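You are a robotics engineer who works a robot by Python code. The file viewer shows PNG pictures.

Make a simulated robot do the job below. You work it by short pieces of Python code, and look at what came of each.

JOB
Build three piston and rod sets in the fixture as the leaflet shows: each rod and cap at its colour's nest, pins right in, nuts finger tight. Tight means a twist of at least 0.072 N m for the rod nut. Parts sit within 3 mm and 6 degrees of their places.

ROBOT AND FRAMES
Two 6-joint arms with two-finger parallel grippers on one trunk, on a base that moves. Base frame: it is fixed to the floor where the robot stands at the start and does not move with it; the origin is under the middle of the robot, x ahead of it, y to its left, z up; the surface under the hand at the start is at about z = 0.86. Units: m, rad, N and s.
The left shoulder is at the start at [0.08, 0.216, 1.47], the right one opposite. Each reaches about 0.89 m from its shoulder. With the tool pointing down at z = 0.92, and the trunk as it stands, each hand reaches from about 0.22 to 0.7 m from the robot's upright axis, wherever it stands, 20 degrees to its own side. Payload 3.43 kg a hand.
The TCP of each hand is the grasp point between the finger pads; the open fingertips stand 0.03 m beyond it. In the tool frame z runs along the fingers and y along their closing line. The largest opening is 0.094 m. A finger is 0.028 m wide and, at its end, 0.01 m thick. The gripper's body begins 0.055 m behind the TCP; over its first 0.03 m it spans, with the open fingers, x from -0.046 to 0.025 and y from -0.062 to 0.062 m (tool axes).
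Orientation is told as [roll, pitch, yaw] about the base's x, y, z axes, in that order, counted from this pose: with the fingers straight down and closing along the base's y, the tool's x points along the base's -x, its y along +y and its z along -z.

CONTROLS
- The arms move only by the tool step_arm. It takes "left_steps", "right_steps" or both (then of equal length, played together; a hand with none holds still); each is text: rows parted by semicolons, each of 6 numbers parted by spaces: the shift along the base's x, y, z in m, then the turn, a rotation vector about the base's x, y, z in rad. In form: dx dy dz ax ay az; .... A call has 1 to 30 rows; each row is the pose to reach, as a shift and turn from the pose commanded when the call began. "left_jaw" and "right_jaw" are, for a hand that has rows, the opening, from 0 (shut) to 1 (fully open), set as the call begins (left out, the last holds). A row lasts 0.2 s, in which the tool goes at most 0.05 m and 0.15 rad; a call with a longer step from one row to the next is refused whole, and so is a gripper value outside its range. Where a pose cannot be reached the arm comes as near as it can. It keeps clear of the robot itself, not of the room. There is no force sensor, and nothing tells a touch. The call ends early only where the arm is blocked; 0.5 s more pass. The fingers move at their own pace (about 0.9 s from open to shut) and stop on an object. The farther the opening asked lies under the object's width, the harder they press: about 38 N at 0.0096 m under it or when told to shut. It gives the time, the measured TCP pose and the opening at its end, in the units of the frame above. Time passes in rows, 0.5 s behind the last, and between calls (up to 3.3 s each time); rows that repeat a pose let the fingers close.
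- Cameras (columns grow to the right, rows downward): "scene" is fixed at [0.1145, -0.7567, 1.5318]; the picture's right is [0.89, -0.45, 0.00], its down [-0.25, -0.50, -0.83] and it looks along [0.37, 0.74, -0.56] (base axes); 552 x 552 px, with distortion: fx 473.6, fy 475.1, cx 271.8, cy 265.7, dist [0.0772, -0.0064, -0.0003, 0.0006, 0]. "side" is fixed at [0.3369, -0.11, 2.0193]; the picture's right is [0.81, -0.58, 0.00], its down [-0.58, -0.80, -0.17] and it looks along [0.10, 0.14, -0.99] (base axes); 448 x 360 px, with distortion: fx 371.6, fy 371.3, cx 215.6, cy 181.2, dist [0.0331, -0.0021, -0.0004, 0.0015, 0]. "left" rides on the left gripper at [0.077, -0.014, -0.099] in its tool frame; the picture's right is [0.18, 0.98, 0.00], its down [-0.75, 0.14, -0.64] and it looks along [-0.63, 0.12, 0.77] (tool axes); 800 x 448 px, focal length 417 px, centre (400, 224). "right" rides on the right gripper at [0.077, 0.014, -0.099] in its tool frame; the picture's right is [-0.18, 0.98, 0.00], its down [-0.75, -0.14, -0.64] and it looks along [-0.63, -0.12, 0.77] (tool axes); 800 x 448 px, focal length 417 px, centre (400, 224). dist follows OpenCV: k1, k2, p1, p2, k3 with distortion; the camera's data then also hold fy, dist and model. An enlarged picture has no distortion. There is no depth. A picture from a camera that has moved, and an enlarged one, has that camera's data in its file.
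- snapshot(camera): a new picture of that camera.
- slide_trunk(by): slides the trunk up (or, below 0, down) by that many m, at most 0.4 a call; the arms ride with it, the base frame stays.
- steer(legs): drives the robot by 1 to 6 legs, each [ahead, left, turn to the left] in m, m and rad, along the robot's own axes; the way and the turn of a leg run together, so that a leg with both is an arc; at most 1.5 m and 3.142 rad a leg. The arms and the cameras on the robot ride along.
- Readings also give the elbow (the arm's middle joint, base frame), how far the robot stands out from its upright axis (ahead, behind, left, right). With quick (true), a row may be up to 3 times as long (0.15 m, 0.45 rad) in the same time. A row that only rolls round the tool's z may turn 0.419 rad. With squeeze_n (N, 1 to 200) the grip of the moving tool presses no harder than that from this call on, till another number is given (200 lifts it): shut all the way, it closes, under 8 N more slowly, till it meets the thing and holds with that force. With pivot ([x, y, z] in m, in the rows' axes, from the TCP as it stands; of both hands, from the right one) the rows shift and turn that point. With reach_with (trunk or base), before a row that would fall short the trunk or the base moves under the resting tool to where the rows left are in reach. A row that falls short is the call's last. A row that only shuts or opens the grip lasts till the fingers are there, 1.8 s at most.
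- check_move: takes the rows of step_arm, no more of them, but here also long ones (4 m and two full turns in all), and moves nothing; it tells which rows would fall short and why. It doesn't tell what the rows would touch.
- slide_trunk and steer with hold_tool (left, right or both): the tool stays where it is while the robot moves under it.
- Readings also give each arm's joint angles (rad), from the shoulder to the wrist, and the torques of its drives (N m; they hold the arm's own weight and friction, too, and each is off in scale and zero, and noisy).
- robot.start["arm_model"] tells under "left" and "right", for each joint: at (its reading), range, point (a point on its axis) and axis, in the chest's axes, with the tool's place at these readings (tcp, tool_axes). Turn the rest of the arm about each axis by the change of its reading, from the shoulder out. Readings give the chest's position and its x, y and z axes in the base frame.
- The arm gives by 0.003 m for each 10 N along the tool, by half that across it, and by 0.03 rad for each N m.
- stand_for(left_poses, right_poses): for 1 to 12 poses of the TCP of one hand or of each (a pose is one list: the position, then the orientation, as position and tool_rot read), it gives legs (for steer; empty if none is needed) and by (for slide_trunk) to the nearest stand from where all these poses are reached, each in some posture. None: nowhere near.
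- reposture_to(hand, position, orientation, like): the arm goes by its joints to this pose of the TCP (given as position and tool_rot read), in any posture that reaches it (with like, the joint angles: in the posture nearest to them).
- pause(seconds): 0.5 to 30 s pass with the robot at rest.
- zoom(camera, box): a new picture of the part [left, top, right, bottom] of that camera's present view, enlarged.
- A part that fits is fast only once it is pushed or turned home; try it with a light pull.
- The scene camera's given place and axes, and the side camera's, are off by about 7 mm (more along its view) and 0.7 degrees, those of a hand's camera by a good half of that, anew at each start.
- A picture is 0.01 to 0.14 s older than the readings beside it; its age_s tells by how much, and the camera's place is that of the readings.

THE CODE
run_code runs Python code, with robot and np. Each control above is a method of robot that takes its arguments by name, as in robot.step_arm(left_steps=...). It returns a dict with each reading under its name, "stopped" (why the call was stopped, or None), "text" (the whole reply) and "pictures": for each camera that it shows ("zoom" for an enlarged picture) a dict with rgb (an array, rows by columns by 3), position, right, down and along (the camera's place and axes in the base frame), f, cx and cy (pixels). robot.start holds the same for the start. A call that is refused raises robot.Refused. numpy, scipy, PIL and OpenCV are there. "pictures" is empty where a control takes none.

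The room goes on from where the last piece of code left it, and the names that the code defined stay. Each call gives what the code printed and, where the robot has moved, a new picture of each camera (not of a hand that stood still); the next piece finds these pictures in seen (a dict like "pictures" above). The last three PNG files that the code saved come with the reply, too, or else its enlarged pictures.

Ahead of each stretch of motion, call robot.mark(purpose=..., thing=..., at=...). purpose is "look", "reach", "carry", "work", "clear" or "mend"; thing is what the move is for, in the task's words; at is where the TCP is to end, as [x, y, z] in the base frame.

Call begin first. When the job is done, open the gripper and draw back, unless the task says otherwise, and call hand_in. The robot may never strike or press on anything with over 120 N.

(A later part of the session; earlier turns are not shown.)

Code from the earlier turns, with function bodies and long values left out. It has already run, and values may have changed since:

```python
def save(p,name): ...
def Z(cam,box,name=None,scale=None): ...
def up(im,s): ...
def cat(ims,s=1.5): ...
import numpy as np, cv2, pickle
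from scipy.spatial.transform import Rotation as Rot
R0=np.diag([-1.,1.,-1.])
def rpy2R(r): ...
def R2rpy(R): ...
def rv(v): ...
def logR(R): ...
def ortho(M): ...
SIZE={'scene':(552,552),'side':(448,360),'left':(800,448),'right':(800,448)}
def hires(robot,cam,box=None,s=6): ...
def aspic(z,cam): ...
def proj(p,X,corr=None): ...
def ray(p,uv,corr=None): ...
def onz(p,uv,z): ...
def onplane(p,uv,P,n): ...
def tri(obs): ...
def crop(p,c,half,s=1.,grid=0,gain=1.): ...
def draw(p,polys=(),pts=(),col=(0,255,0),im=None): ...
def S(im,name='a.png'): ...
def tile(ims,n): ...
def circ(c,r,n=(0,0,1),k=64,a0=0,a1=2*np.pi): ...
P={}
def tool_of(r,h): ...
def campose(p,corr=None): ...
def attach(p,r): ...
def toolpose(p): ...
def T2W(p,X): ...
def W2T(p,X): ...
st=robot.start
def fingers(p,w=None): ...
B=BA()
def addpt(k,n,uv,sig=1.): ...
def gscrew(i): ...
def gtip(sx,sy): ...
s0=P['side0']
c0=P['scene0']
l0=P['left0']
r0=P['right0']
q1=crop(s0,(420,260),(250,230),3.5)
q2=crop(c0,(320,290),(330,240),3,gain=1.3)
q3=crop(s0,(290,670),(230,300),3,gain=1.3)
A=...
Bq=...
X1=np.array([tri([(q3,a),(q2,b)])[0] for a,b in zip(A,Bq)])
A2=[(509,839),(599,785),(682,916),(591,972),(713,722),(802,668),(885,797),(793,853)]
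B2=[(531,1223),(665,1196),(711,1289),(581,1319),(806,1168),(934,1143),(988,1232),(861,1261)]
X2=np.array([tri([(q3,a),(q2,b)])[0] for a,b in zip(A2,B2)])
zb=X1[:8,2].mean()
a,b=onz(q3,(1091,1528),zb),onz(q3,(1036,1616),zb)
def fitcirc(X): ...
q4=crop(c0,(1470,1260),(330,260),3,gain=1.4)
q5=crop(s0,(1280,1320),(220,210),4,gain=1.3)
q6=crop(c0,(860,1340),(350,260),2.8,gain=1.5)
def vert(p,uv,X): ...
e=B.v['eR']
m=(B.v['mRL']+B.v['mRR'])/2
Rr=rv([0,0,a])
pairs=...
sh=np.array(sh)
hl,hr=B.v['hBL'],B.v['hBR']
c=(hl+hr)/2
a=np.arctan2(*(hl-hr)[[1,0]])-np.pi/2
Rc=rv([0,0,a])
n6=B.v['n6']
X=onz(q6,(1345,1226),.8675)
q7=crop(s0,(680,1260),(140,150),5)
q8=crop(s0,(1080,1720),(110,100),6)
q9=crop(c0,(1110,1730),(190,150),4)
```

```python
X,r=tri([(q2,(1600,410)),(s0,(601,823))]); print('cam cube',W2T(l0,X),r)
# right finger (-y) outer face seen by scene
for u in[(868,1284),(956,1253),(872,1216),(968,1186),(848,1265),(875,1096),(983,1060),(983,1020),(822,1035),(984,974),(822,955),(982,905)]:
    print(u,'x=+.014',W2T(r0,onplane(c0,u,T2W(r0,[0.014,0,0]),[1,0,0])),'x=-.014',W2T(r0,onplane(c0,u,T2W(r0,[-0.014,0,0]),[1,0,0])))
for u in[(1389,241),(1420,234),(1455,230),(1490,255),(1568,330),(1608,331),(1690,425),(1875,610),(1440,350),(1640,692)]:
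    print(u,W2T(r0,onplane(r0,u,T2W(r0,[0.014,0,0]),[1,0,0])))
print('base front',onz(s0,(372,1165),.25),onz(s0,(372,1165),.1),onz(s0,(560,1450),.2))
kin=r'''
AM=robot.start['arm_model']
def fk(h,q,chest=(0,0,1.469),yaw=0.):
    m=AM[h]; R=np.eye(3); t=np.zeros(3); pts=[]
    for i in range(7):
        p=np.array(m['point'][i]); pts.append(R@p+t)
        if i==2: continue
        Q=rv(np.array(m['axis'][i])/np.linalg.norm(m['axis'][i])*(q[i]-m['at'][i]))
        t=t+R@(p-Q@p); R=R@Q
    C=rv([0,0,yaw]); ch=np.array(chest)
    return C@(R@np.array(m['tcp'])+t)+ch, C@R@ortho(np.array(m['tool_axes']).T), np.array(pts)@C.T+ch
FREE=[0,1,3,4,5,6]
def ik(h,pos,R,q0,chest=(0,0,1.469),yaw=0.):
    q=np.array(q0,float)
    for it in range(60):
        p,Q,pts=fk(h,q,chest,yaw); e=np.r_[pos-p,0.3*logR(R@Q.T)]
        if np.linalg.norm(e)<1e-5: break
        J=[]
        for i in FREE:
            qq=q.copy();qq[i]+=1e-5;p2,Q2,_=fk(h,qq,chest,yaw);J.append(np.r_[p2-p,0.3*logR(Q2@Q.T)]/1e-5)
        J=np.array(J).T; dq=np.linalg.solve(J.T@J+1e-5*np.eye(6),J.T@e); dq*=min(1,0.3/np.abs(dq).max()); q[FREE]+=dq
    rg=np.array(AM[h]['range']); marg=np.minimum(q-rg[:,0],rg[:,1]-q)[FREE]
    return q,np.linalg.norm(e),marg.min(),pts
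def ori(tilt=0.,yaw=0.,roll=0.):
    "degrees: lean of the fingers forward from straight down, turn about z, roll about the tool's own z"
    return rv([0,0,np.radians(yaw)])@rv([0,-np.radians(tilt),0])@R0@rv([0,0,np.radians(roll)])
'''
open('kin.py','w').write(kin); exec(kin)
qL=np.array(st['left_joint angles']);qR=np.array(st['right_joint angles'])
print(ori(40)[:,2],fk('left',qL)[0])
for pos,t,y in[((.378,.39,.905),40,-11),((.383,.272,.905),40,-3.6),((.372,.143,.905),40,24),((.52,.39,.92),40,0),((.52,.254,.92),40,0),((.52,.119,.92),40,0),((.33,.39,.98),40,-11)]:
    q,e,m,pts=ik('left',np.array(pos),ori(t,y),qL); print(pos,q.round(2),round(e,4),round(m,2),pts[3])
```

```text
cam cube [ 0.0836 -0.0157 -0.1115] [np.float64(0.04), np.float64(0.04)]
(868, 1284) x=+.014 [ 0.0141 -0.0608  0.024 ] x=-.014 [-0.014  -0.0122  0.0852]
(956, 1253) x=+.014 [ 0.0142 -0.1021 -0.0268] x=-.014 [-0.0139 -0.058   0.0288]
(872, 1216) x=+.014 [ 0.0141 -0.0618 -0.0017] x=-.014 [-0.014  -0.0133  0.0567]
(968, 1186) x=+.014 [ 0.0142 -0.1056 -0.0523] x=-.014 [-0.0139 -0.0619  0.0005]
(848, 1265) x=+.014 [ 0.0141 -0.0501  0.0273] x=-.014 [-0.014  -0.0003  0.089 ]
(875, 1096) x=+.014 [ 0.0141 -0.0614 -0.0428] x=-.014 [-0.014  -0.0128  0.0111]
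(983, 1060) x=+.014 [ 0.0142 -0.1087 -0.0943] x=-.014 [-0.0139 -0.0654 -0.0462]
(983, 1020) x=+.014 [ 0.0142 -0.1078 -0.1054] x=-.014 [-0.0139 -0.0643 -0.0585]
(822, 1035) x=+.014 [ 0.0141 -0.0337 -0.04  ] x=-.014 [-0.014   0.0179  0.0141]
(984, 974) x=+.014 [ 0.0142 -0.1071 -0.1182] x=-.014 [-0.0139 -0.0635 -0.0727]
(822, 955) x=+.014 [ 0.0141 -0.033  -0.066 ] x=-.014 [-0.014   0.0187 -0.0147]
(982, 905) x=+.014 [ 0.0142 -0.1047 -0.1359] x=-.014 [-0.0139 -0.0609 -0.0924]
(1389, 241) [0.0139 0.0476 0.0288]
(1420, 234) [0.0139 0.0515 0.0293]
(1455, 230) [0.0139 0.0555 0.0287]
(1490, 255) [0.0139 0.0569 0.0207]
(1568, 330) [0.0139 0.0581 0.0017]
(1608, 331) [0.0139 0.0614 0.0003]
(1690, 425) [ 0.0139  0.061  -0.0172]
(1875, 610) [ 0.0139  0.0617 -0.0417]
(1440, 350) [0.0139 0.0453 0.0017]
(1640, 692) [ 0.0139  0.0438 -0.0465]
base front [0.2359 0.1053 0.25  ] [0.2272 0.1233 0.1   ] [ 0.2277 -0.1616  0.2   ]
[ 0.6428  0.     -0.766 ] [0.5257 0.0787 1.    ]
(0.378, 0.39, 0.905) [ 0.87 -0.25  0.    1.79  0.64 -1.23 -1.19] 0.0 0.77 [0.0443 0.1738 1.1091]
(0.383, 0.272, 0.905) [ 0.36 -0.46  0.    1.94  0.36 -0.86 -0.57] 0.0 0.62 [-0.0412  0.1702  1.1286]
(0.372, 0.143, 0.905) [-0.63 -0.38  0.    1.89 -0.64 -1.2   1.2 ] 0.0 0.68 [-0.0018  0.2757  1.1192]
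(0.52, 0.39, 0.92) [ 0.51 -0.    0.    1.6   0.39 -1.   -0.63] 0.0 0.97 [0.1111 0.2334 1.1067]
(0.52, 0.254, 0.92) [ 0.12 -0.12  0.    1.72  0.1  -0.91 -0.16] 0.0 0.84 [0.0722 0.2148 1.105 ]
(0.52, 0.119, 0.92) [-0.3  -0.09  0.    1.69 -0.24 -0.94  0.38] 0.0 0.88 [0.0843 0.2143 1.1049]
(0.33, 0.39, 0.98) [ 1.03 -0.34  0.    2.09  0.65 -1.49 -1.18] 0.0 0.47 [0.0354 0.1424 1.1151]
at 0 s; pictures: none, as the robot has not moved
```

```python
mot=r'''
from scipy.spatial.transform import Slerp
def plan(start,wps,v=0.04,w=0.12,win=2.0):
    "wps: (pos,R[,v]) ; returns the poses of the rows, eased and with rounded corners"
    ps=[np.array(start[0],float)];Rs=[start[1]];ts=[0.]
    for wp in wps:
        p=np.array(wp[0],float);R=wp[1];vv=wp[2] if len(wp)>2 else v
        dt=max(np.linalg.norm(p-ps[-1])/vv,np.linalg.norm(logR(R@Rs[-1].T))/w,1e-3)
        ps.append(p);Rs.append(R);ts.append(ts[-1]+dt)
    T=ts[-1]; N=max(1,int(np.ceil(T+win-0.35))); sl=Slerp(ts,Rot.from_matrix(Rs)); ps=np.array(ps); out=[]
    for i in range(1,N+1):
        tt=np.clip(i*(T+win)/N-np.linspace(0,win,15),0,T)
        out.append((np.array([np.interp(tt,ts,ps[:,k]).mean() for k in range(3)]),sl(tt).mean().as_matrix()))
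    return out
def rows_of(start,poses):
    return '; '.join(' '.join('%.5f'%x for x in np.r_[p-start[0],logR(R@start[1].T)]) for p,R in poses)
LOG=[]
def report(r,hs=('left','right')):
    global last
    last=r
    if r.get('stopped'): print('STOPPED',r['stopped'],r['text'])
    for h in hs:
        p,R=tool_of(r,h)
        print(h,'t',r['time_s'],'cmd',CMD[h][0],'err mm',(1000*(p-CMD[h][0])).round(1),'mrad',(1000*logR(R@CMD[h][1].T)).round(1),'w',r[h+'_width'],'q',np.round(r[h+'_joint angles'],2),'tq',np.array(r[h+'_joint torques']))
        LOG.append((r['time_s'],h,CMD[h],(p,R),r[h+'_width'],r[h+'_joint angles'],r[h+'_joint torques']))
def run(left=None,right=None,lj=None,rj=None,**kw):
    d={h:list(x) for h,x in(('left',left),('right',right)) if x}
    n=max(len(x) for x in d.values())
    for h in d: d[h]+= [d[h][-1]]*(n-len(d[h]))
    for a in range(0,n,30):
        args={h+'_steps':rows_of(CMD[h],d[h][a:a+30]) for h in d}
        if lj is not None: args['left_jaw']=float(lj)
        if rj is not None: args['right_jaw']=float(rj)
        r=robot.step_arm(**args,**kw)
        for h in d: CMD[h]=d[h][a:a+30][-1]
        report(r,tuple(d))
        if r.get('stopped'): break
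    return r
def go(h,wps,jaw=None,v=0.04,w=0.12,win=2.0,**kw):
    ps=plan(CMD[h],wps,v,w,win)
    return run(**{h:ps,h[0]+'j':jaw},**kw)
def grip(h,jaw,**kw): return run(**{h:[CMD[h]],h[0]+'j':jaw},**kw)
def boxpts(lo,hi,d=0.004):
    g=[np.linspace(a,b,max(2,int((b-a)/d)+2)) for a,b in zip(lo,hi)]
    X=np.stack(np.meshgrid(*g,indexing='ij'),-1).reshape(-1,3)
    return X[((np.abs(X-lo)<1e-9)|(np.abs(X-hi)<1e-9)).any(1)]
def ballpts(c,r,n=200):
    i=np.arange(n)+.5;ph=np.arccos(1-2*i/n);th=np.pi*(1+5**.5)*i
    return np.array(c)+r*np.c_[np.cos(th)*np.sin(ph),np.sin(th)*np.sin(ph),np.cos(ph)]
def handpts(h,w):
    o={}; f=[]
    for s in(1,-1):
        for (z0,z1,t) in((0.001,0.03,0.0108),(-0.055,0.001,0.015)):
            X=boxpts([-.014,w/2,z0],[.014,w/2+t,z1]); X[:,1]*=s; f.append(X)
    o['finger']=np.vstack(f)
    o['body']=np.vstack([boxpts([-.046,-.062,-.115],[.025,.062,-.055],.008)]+[circ([0,0,z],.043,k=30) for z in np.arange(-.16,-.11,.01)]+[ballpts([0,0,-.205],.05)])
    s=-1 if h=='left' else 1
    o['cam']=np.vstack([ballpts([.0836,s*.0157,-.1115],.023),ballpts([.06,s*.011,-.125],.012,40)])
    return o
def sdf(ob,X):
    k=ob[0]
    if k=='box':
        c,hs,R=ob[1:]; q=np.abs((X-c)@R)-hs
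    else:
        c,r,hh,R=ob[1:]; Y=(X-c)@R; q=np.c_[np.hypot(Y[:,0],Y[:,1])-r,np.abs(Y[:,2])-hh]
    return np.linalg.norm(np.maximum(q,0),axis=1)+np.minimum(q.max(1),0)
def BX(lo,hi): lo,hi=np.array(lo,float),np.array(hi,float); return('box',(lo+hi)/2,(hi-lo)/2,np.eye(3))
def CY(x,y,r,z0,z1): return('cyl',np.array([x,y,(z0+z1)/2]),r,(z1-z0)/2,np.eye(3))
def check(h,poses,w,start=None,held=None,lim=0.02,skip=(),q0=None,chest=None):
    start=start or CMD[h]; hp=handpts(h,w)
    if held is not None: hp['held']=held
    seq=[start]+list(poses); best={}
    q=np.array(last[h+'_joint angles'] if q0 is None else q0,float); chest=last['chest position'] if chest is None else chest; mm=9;ee=0;dq=0
    for i in range(len(seq)-1):
        (p0,Ra),(p1,Rb)=seq[i],seq[i+1]; dr=logR(Rb@Ra.T)
        q1,e,m,pts=ik(h,p1,Rb,q,chest); dq=max(dq,np.abs(q1-q).max()); q=q1; mm=min(mm,m);ee=max(ee,e)
        arm=np.vstack([ballpts(pts[3]+(pts[5]-pts[3])*s,.055,60) for s in np.linspace(0,.9,8)])
        for s in(1/3,2/3,1):
            p=p0+(p1-p0)*s;R=rv(dr*s)@Ra
            parts={n:p+X@R.T for n,X in hp.items()}
            if s==1: parts['arm']=arm
            for n,W in parts.items():
                for on,ob in OBST.items():
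                    if on in skip: continue
                    if sdf(ob,W.mean(0)[None])[0]>0.3: continue
                    d=sdf(ob,W).min()
                    if d<lim and d<best.get((n,on),(9,))[0]: best[(n,on)]=(d,i+1)
    print(len(poses),'rows; ik err %.4f margin %.2f maxdq %.2f'%(ee,mm,dq),'q',q.round(2),'|',', '.join('%s-%s %.1f@%d'%(k[0],k[1],1000*v[0],v[1]) for k,v in sorted(best.items(),key=lambda kv:kv[1][0])))
    return q
def snap(cam,name,box=None,s=2.5):
    p=hires(robot,cam,box,s); attach(p,last); P[name]=p; return p
def zm(cam,X,half,name=None):
    "enlarged picture round the point X; half = half width in m"
    z=robot.snapshot(camera=cam)['pictures'][cam]; p=attach(aspic(z,cam),last); u=proj(p,X); o,R=campose(p); W,H=SIZE[cam]
    hw=max(p['f']*half/((np.array(X)-o)@R[:,2]),W/12); hh=hw*H/W
    if 'dist' in z:
        x=(u-[p['cx'],p['cy']])/p['f']; u=[p['cx'],p['cy']]+p['f']*x*(1+z['dist'][0]*(x@x))
    cu=np.clip(u[0],hw,W-hw);cv=np.clip(u[1],hh,H-hh)
    q=attach(aspic(robot.zoom(camera=cam,box=[float(cu-hw),float(cv-hh),float(cu+hw),float(cv+hh)])['pictures']['zoom'],cam),last)
    if name: P[name]=q
    return q
'''
open('mot.py','w').write(mot); exec(mot)
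last=st
CMD={'left':(np.array([.5259,.0787,.9998]),R0.copy()),'right':(np.array([.3887,-.2481,.9998]),R0.copy())}
NX=.5298; NY={'Y':.1194,'B':.2544,'R':.3894}; ZT=.860; ZP=.8725
OBST={'table':BX([.302,-.445,.83],[.92,.553,ZT]),'plate':BX([.4627,.0455,ZT],[.6405,.4632,ZP+.003]),'tray':BX([.33,-.314,ZT],[.4135,-.016,.867]),'wall':BX([.92,-2,0],[1.2,2,2.5]),
      'leaflet':('box',np.array([.797,-.2,.994]),np.array([.003,.215,.15]),rv([0,np.arctan2(.145,.262),0]))}
for c,y in NY.items():
    OBST['post'+c]=BX([.5925,y-.0175,ZP],[.6115,y+.0175,1.02]); OBST['bar'+c]=BX([.5925,y-.0465,1.019],[.6115,y+.0465,1.031])
    OBST['forkL'+c]=BX([.5155,y+.028,1.019],[.5925,y+.0465,1.0366]); OBST['forkR'+c]=BX([.5155,y-.0465,1.019],[.5925,y-.028,1.0366])
a3=np.radians(23.7); c3=(np.array([.3763,.1303,0])+[.3602,.1232,0])/2+rv([0,0,a3])@[.02,.0138,0]
PIS={1:[.386,.3906,-11.2],2:[.3913,.2717,-3.65],3:[c3[0],c3[1],23.7]}; print(PIS)
for i,(x,y,a) in PIS.items(): OBST['pis%d'%i]=CY(x,y,.0408,ZT,.909)
def pisgrasp(x,y,a,z0=ZT,t=40):
    R=ori(t,a); return np.array([x,y,z0+.033])-.015*R[:,2],R
g,Rg=pisgrasp(*PIS[3]); pre=g-.06*Rg[:,2]+[0,0,.015]
ps=plan(CMD['left'],[([.47,.082,1.003],ori(3,2)),(pre,Rg)])
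check('left',ps,.094); print(g,pre)
check('left',plan((pre,Rg),[(g,Rg)]),.094,start=(pre,Rg))
print(robot.check_move(left_steps=rows_of(CMD['left'],ps))['text'])
```

```text
{1: [0.386, 0.3906, -11.2], 2: [0.3913, 0.2717, -3.65], 3: [np.float64(0.381016372548939), np.float64(0.14742509932120515), 23.7]}
10 rows; ik err 0.0000 margin 0.10 maxdq 0.18 q [-0.8  -0.45  0.    2.12 -0.65 -1.43  1.23] | finger-forkLY 5.3@2, body-forkRY 18.4@1, body-forkLY 19.5@1
[0.3722 0.1435 0.9045] [0.3369 0.128  0.9655]
4 rows; ik err 0.0000 margin 0.47 maxdq 0.93 q [-0.63 -0.39  0.    1.89 -0.64 -1.19  1.19] | finger-pis3 6.2@4, finger-table 12.5@4
every row is in reach
at 0 s; pictures: scene, side
```

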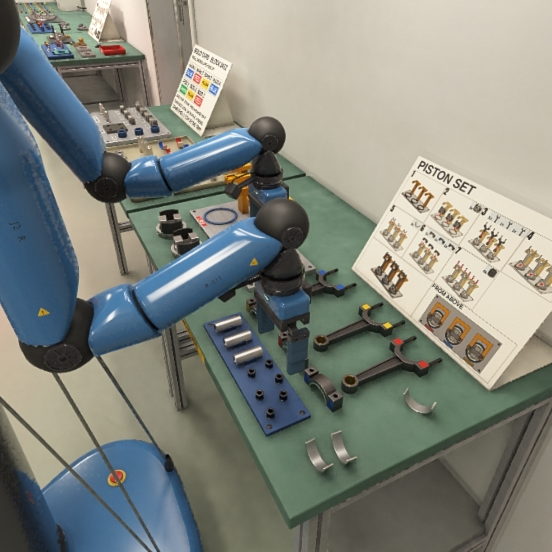

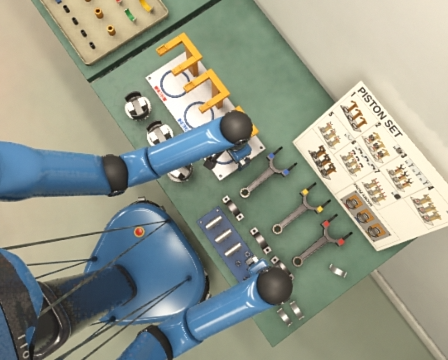

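```python
robot.mark(purpose='reach',thing='piston',at=g.tolist())
ps=plan(CMD['left'],[([.47,.080,1.003],ori(2,0)),(pre,Rg)])
r=run(left=ps)
print(r['text'])
p=snap('left','L1'); S(p,'a.png')
```

```text
left t 2.4 cmd [0.3369 0.128  0.9655] err mm [ 0.2  0.6 -0.7] mrad [ 0.3 -0.8  2.4] w 0.094 q [-0.8  -0.45  0.    2.12 -0.66 -1.43  1.23] tq [-0.37  0.56  3.06  7.89 -0.87  0.38 -0.12]
time_s: 2.4
left_position: [0.3371, 0.1286, 0.9648]
left_tool_rot: [0.0, -0.699, 0.416]
left_width: 0.094
left_joint angles: [-0.803, -0.449, 0.0, 2.122, -0.656, -1.428, 1.232]
left_joint torques: [-0.37, 0.56, 3.06, 7.89, -0.87, 0.38, -0.12]
left_elbow: [-0.0023, 0.304, 1.1278]
right_position: [0.3892, -0.2479, 0.9997]
right_tool_rot: [0.0, 0.0, 0.002]
right_width: 0.0942
right_joint angles: [0.105, -0.086, 0.0, 2.087, 0.0, -2.002, -0.105]
right_joint torques: [0.32, 6.4, -0.06, 5.3, -0.01, 0.05, 0.05]
right_elbow: [0.0895, -0.2165, 1.1068]
left joints allow a turn about the tool's z of: [4.189, -1.745]
trunk travel left (down, up): [-0.801, 0.039]
robot x, y, heading: [-0.0042, 0.0006, -0.003]
stands out: [0.435, 0.332, 0.379, 0.31]
chest position: [0.0004, -0.0001, 1.4689]
chest axes: [[1.0, 0.0, -0.0002], [0.0, 1.0, 0.0], [0.0002, 0.0, 1.0]]
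at 2 s; pictures: scene, left, side, a.png
```

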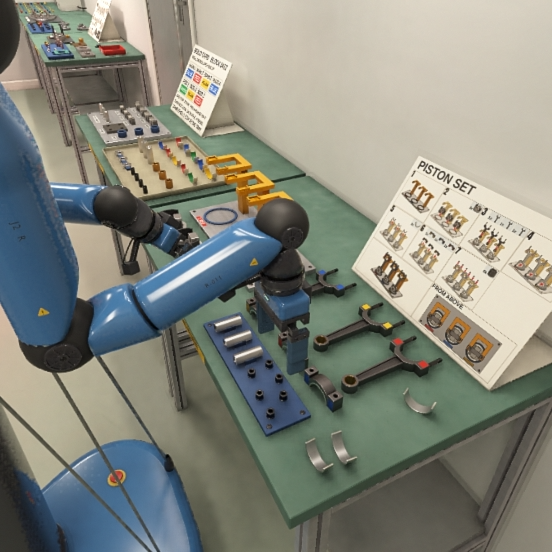

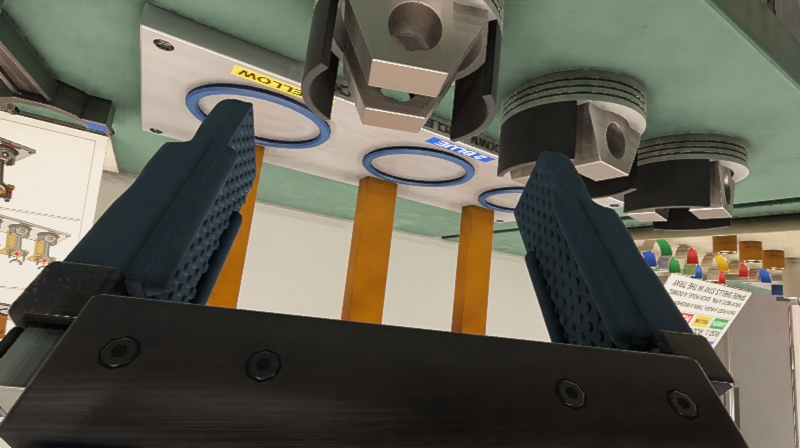

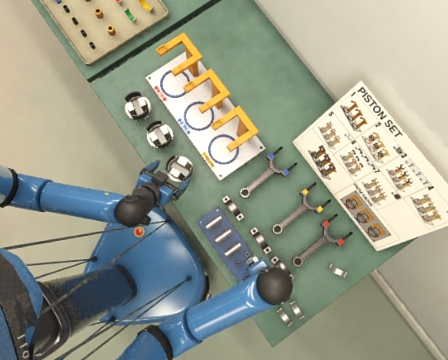

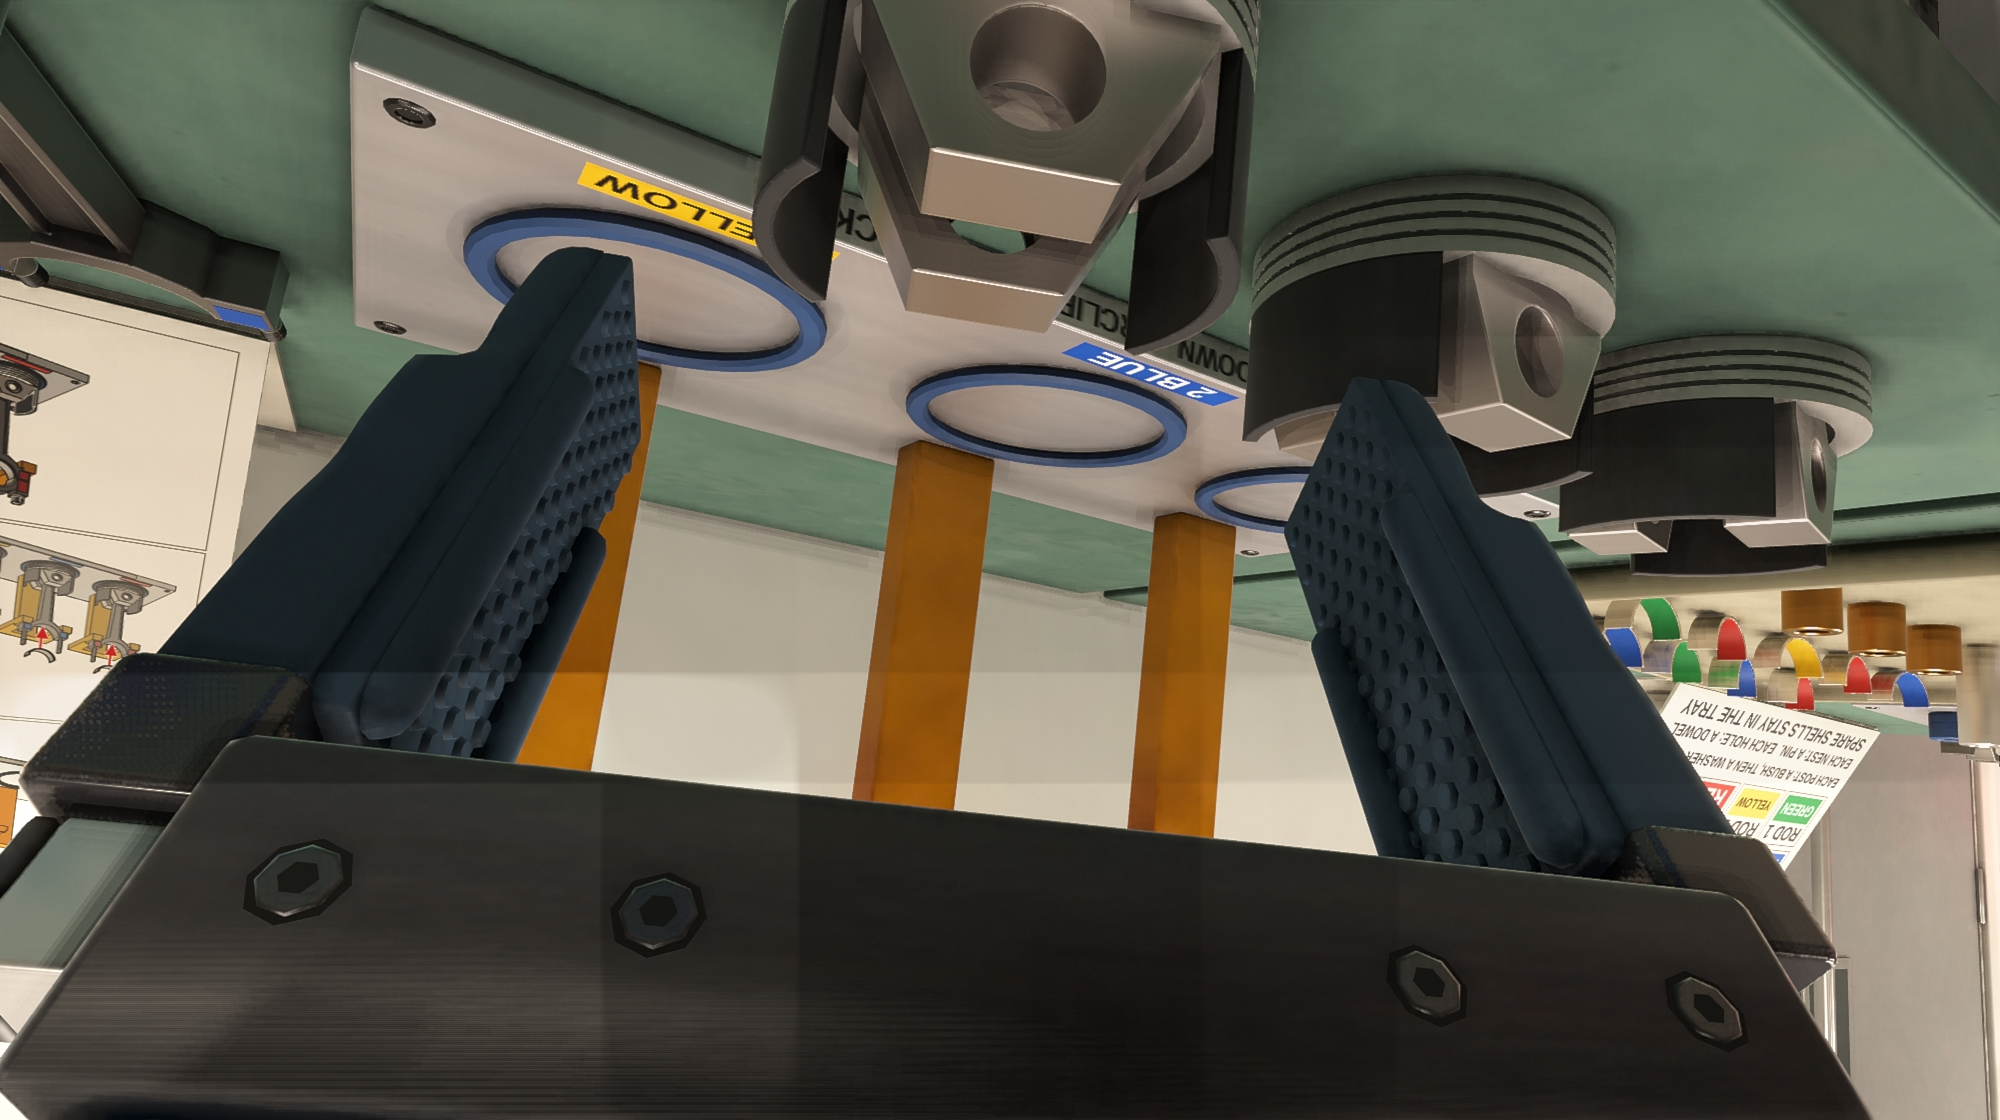

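```python
def flip(p):
    q=dict(p);h,w=p['rgb'].shape[:2];q.update(rgb=np.ascontiguousarray(p['rgb'][::-1,::-1]),f=-p['f'],cx=w-p['cx'],cy=h-p['cy']);return q
def gam(p,g=1.5):
    q=dict(p);q['rgb']=(255*(p['rgb']/255.)**(1/g)).astype(np.uint8);return q
def ZZ(cam,box): return attach(aspic(Z(cam,box),cam),last)
a=flip(gam(ZZ('left',[300,0,520,135])));b=flip(gam(ZZ('left',[550,95,684,170])));c=flip(gam(ZZ('left',[650,145,784,220])));d=flip(gam(ZZ('left',[320,70,520,170])))
S(tile([a,b,c,d],2),'a.png')
P['side1']=hires(robot,'side',[135,25,275,195],6); S(crop(P['side1'],(420,510),(420,510),2),'b.png')
P['scene1']=hires(robot,'scene',[195,145,300,230],6); S(crop(P['scene1'],(315,255),(315,255),3),'c.png')
```

```text
at 2 s; pictures: a.png, c.png
```

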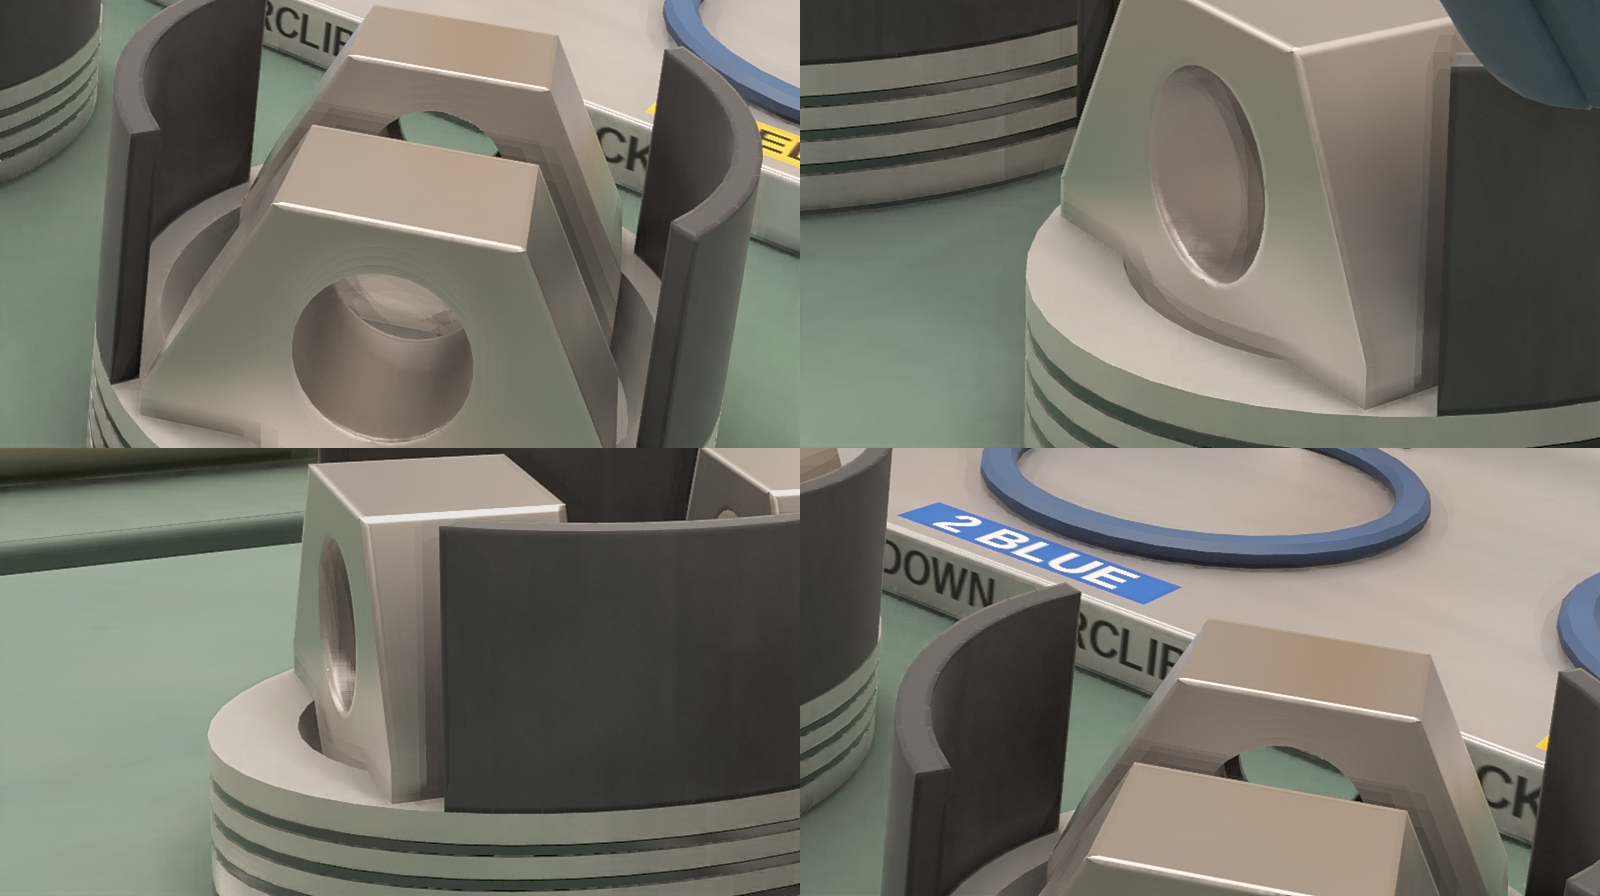

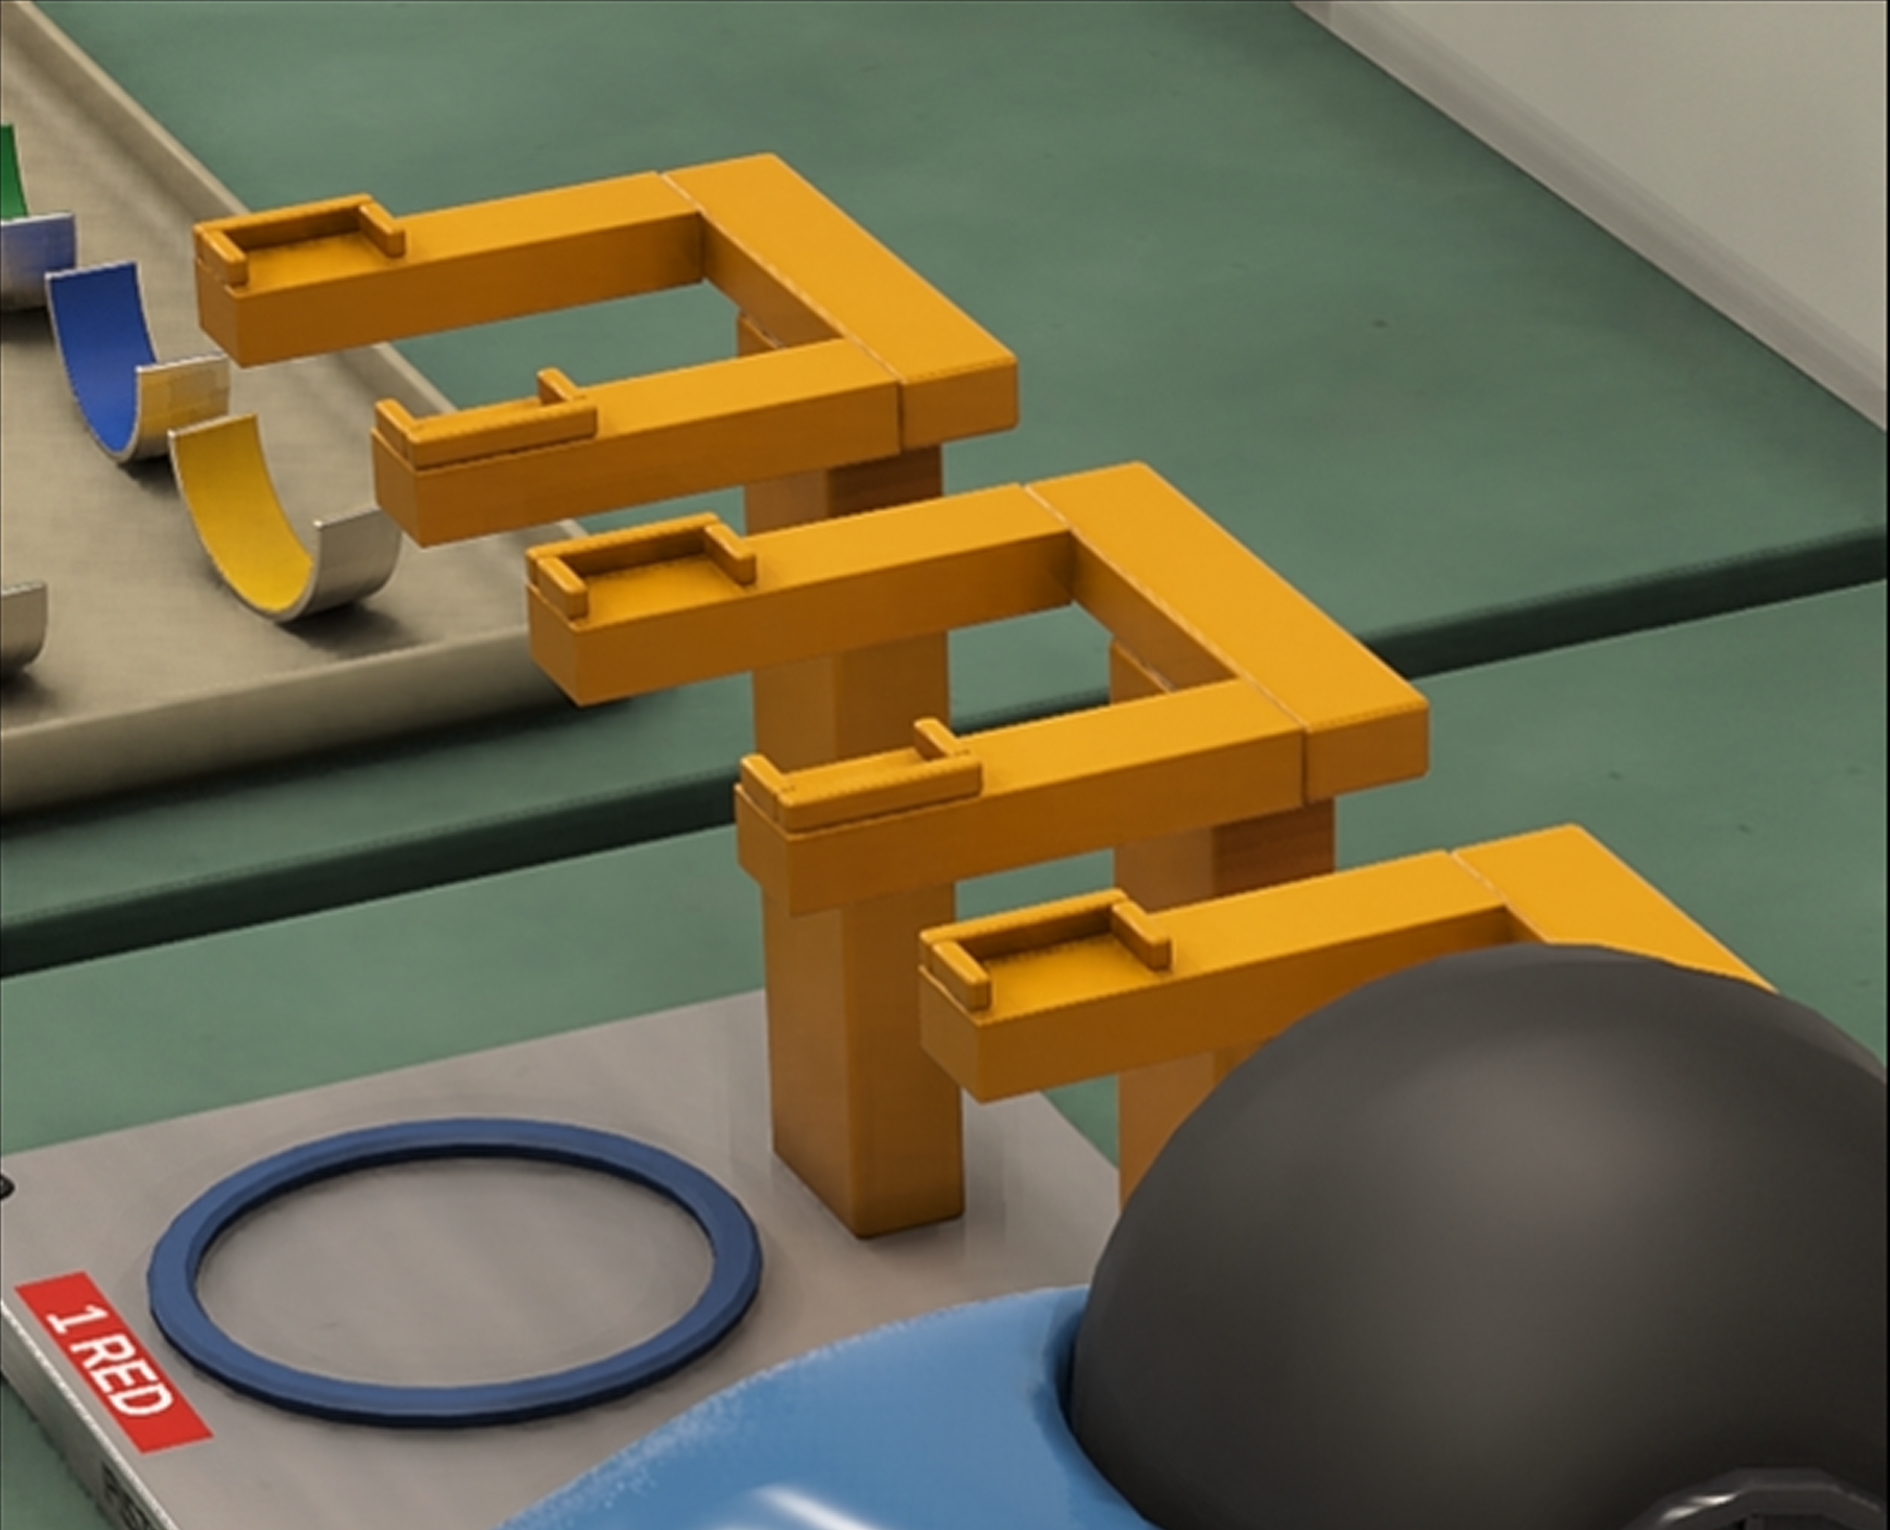

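```python
s1=P['side1'];c1=P['scene1'];L1=P['L1']
qa=crop(s1,(520,620),(300,300),2.5); S(qa,'a.png')
qb=crop(s1,(265,850),(130,130),5,gain=1.2); S(qb,'b.png')
```

```text
at 2 s; pictures: a.png, b.png
```

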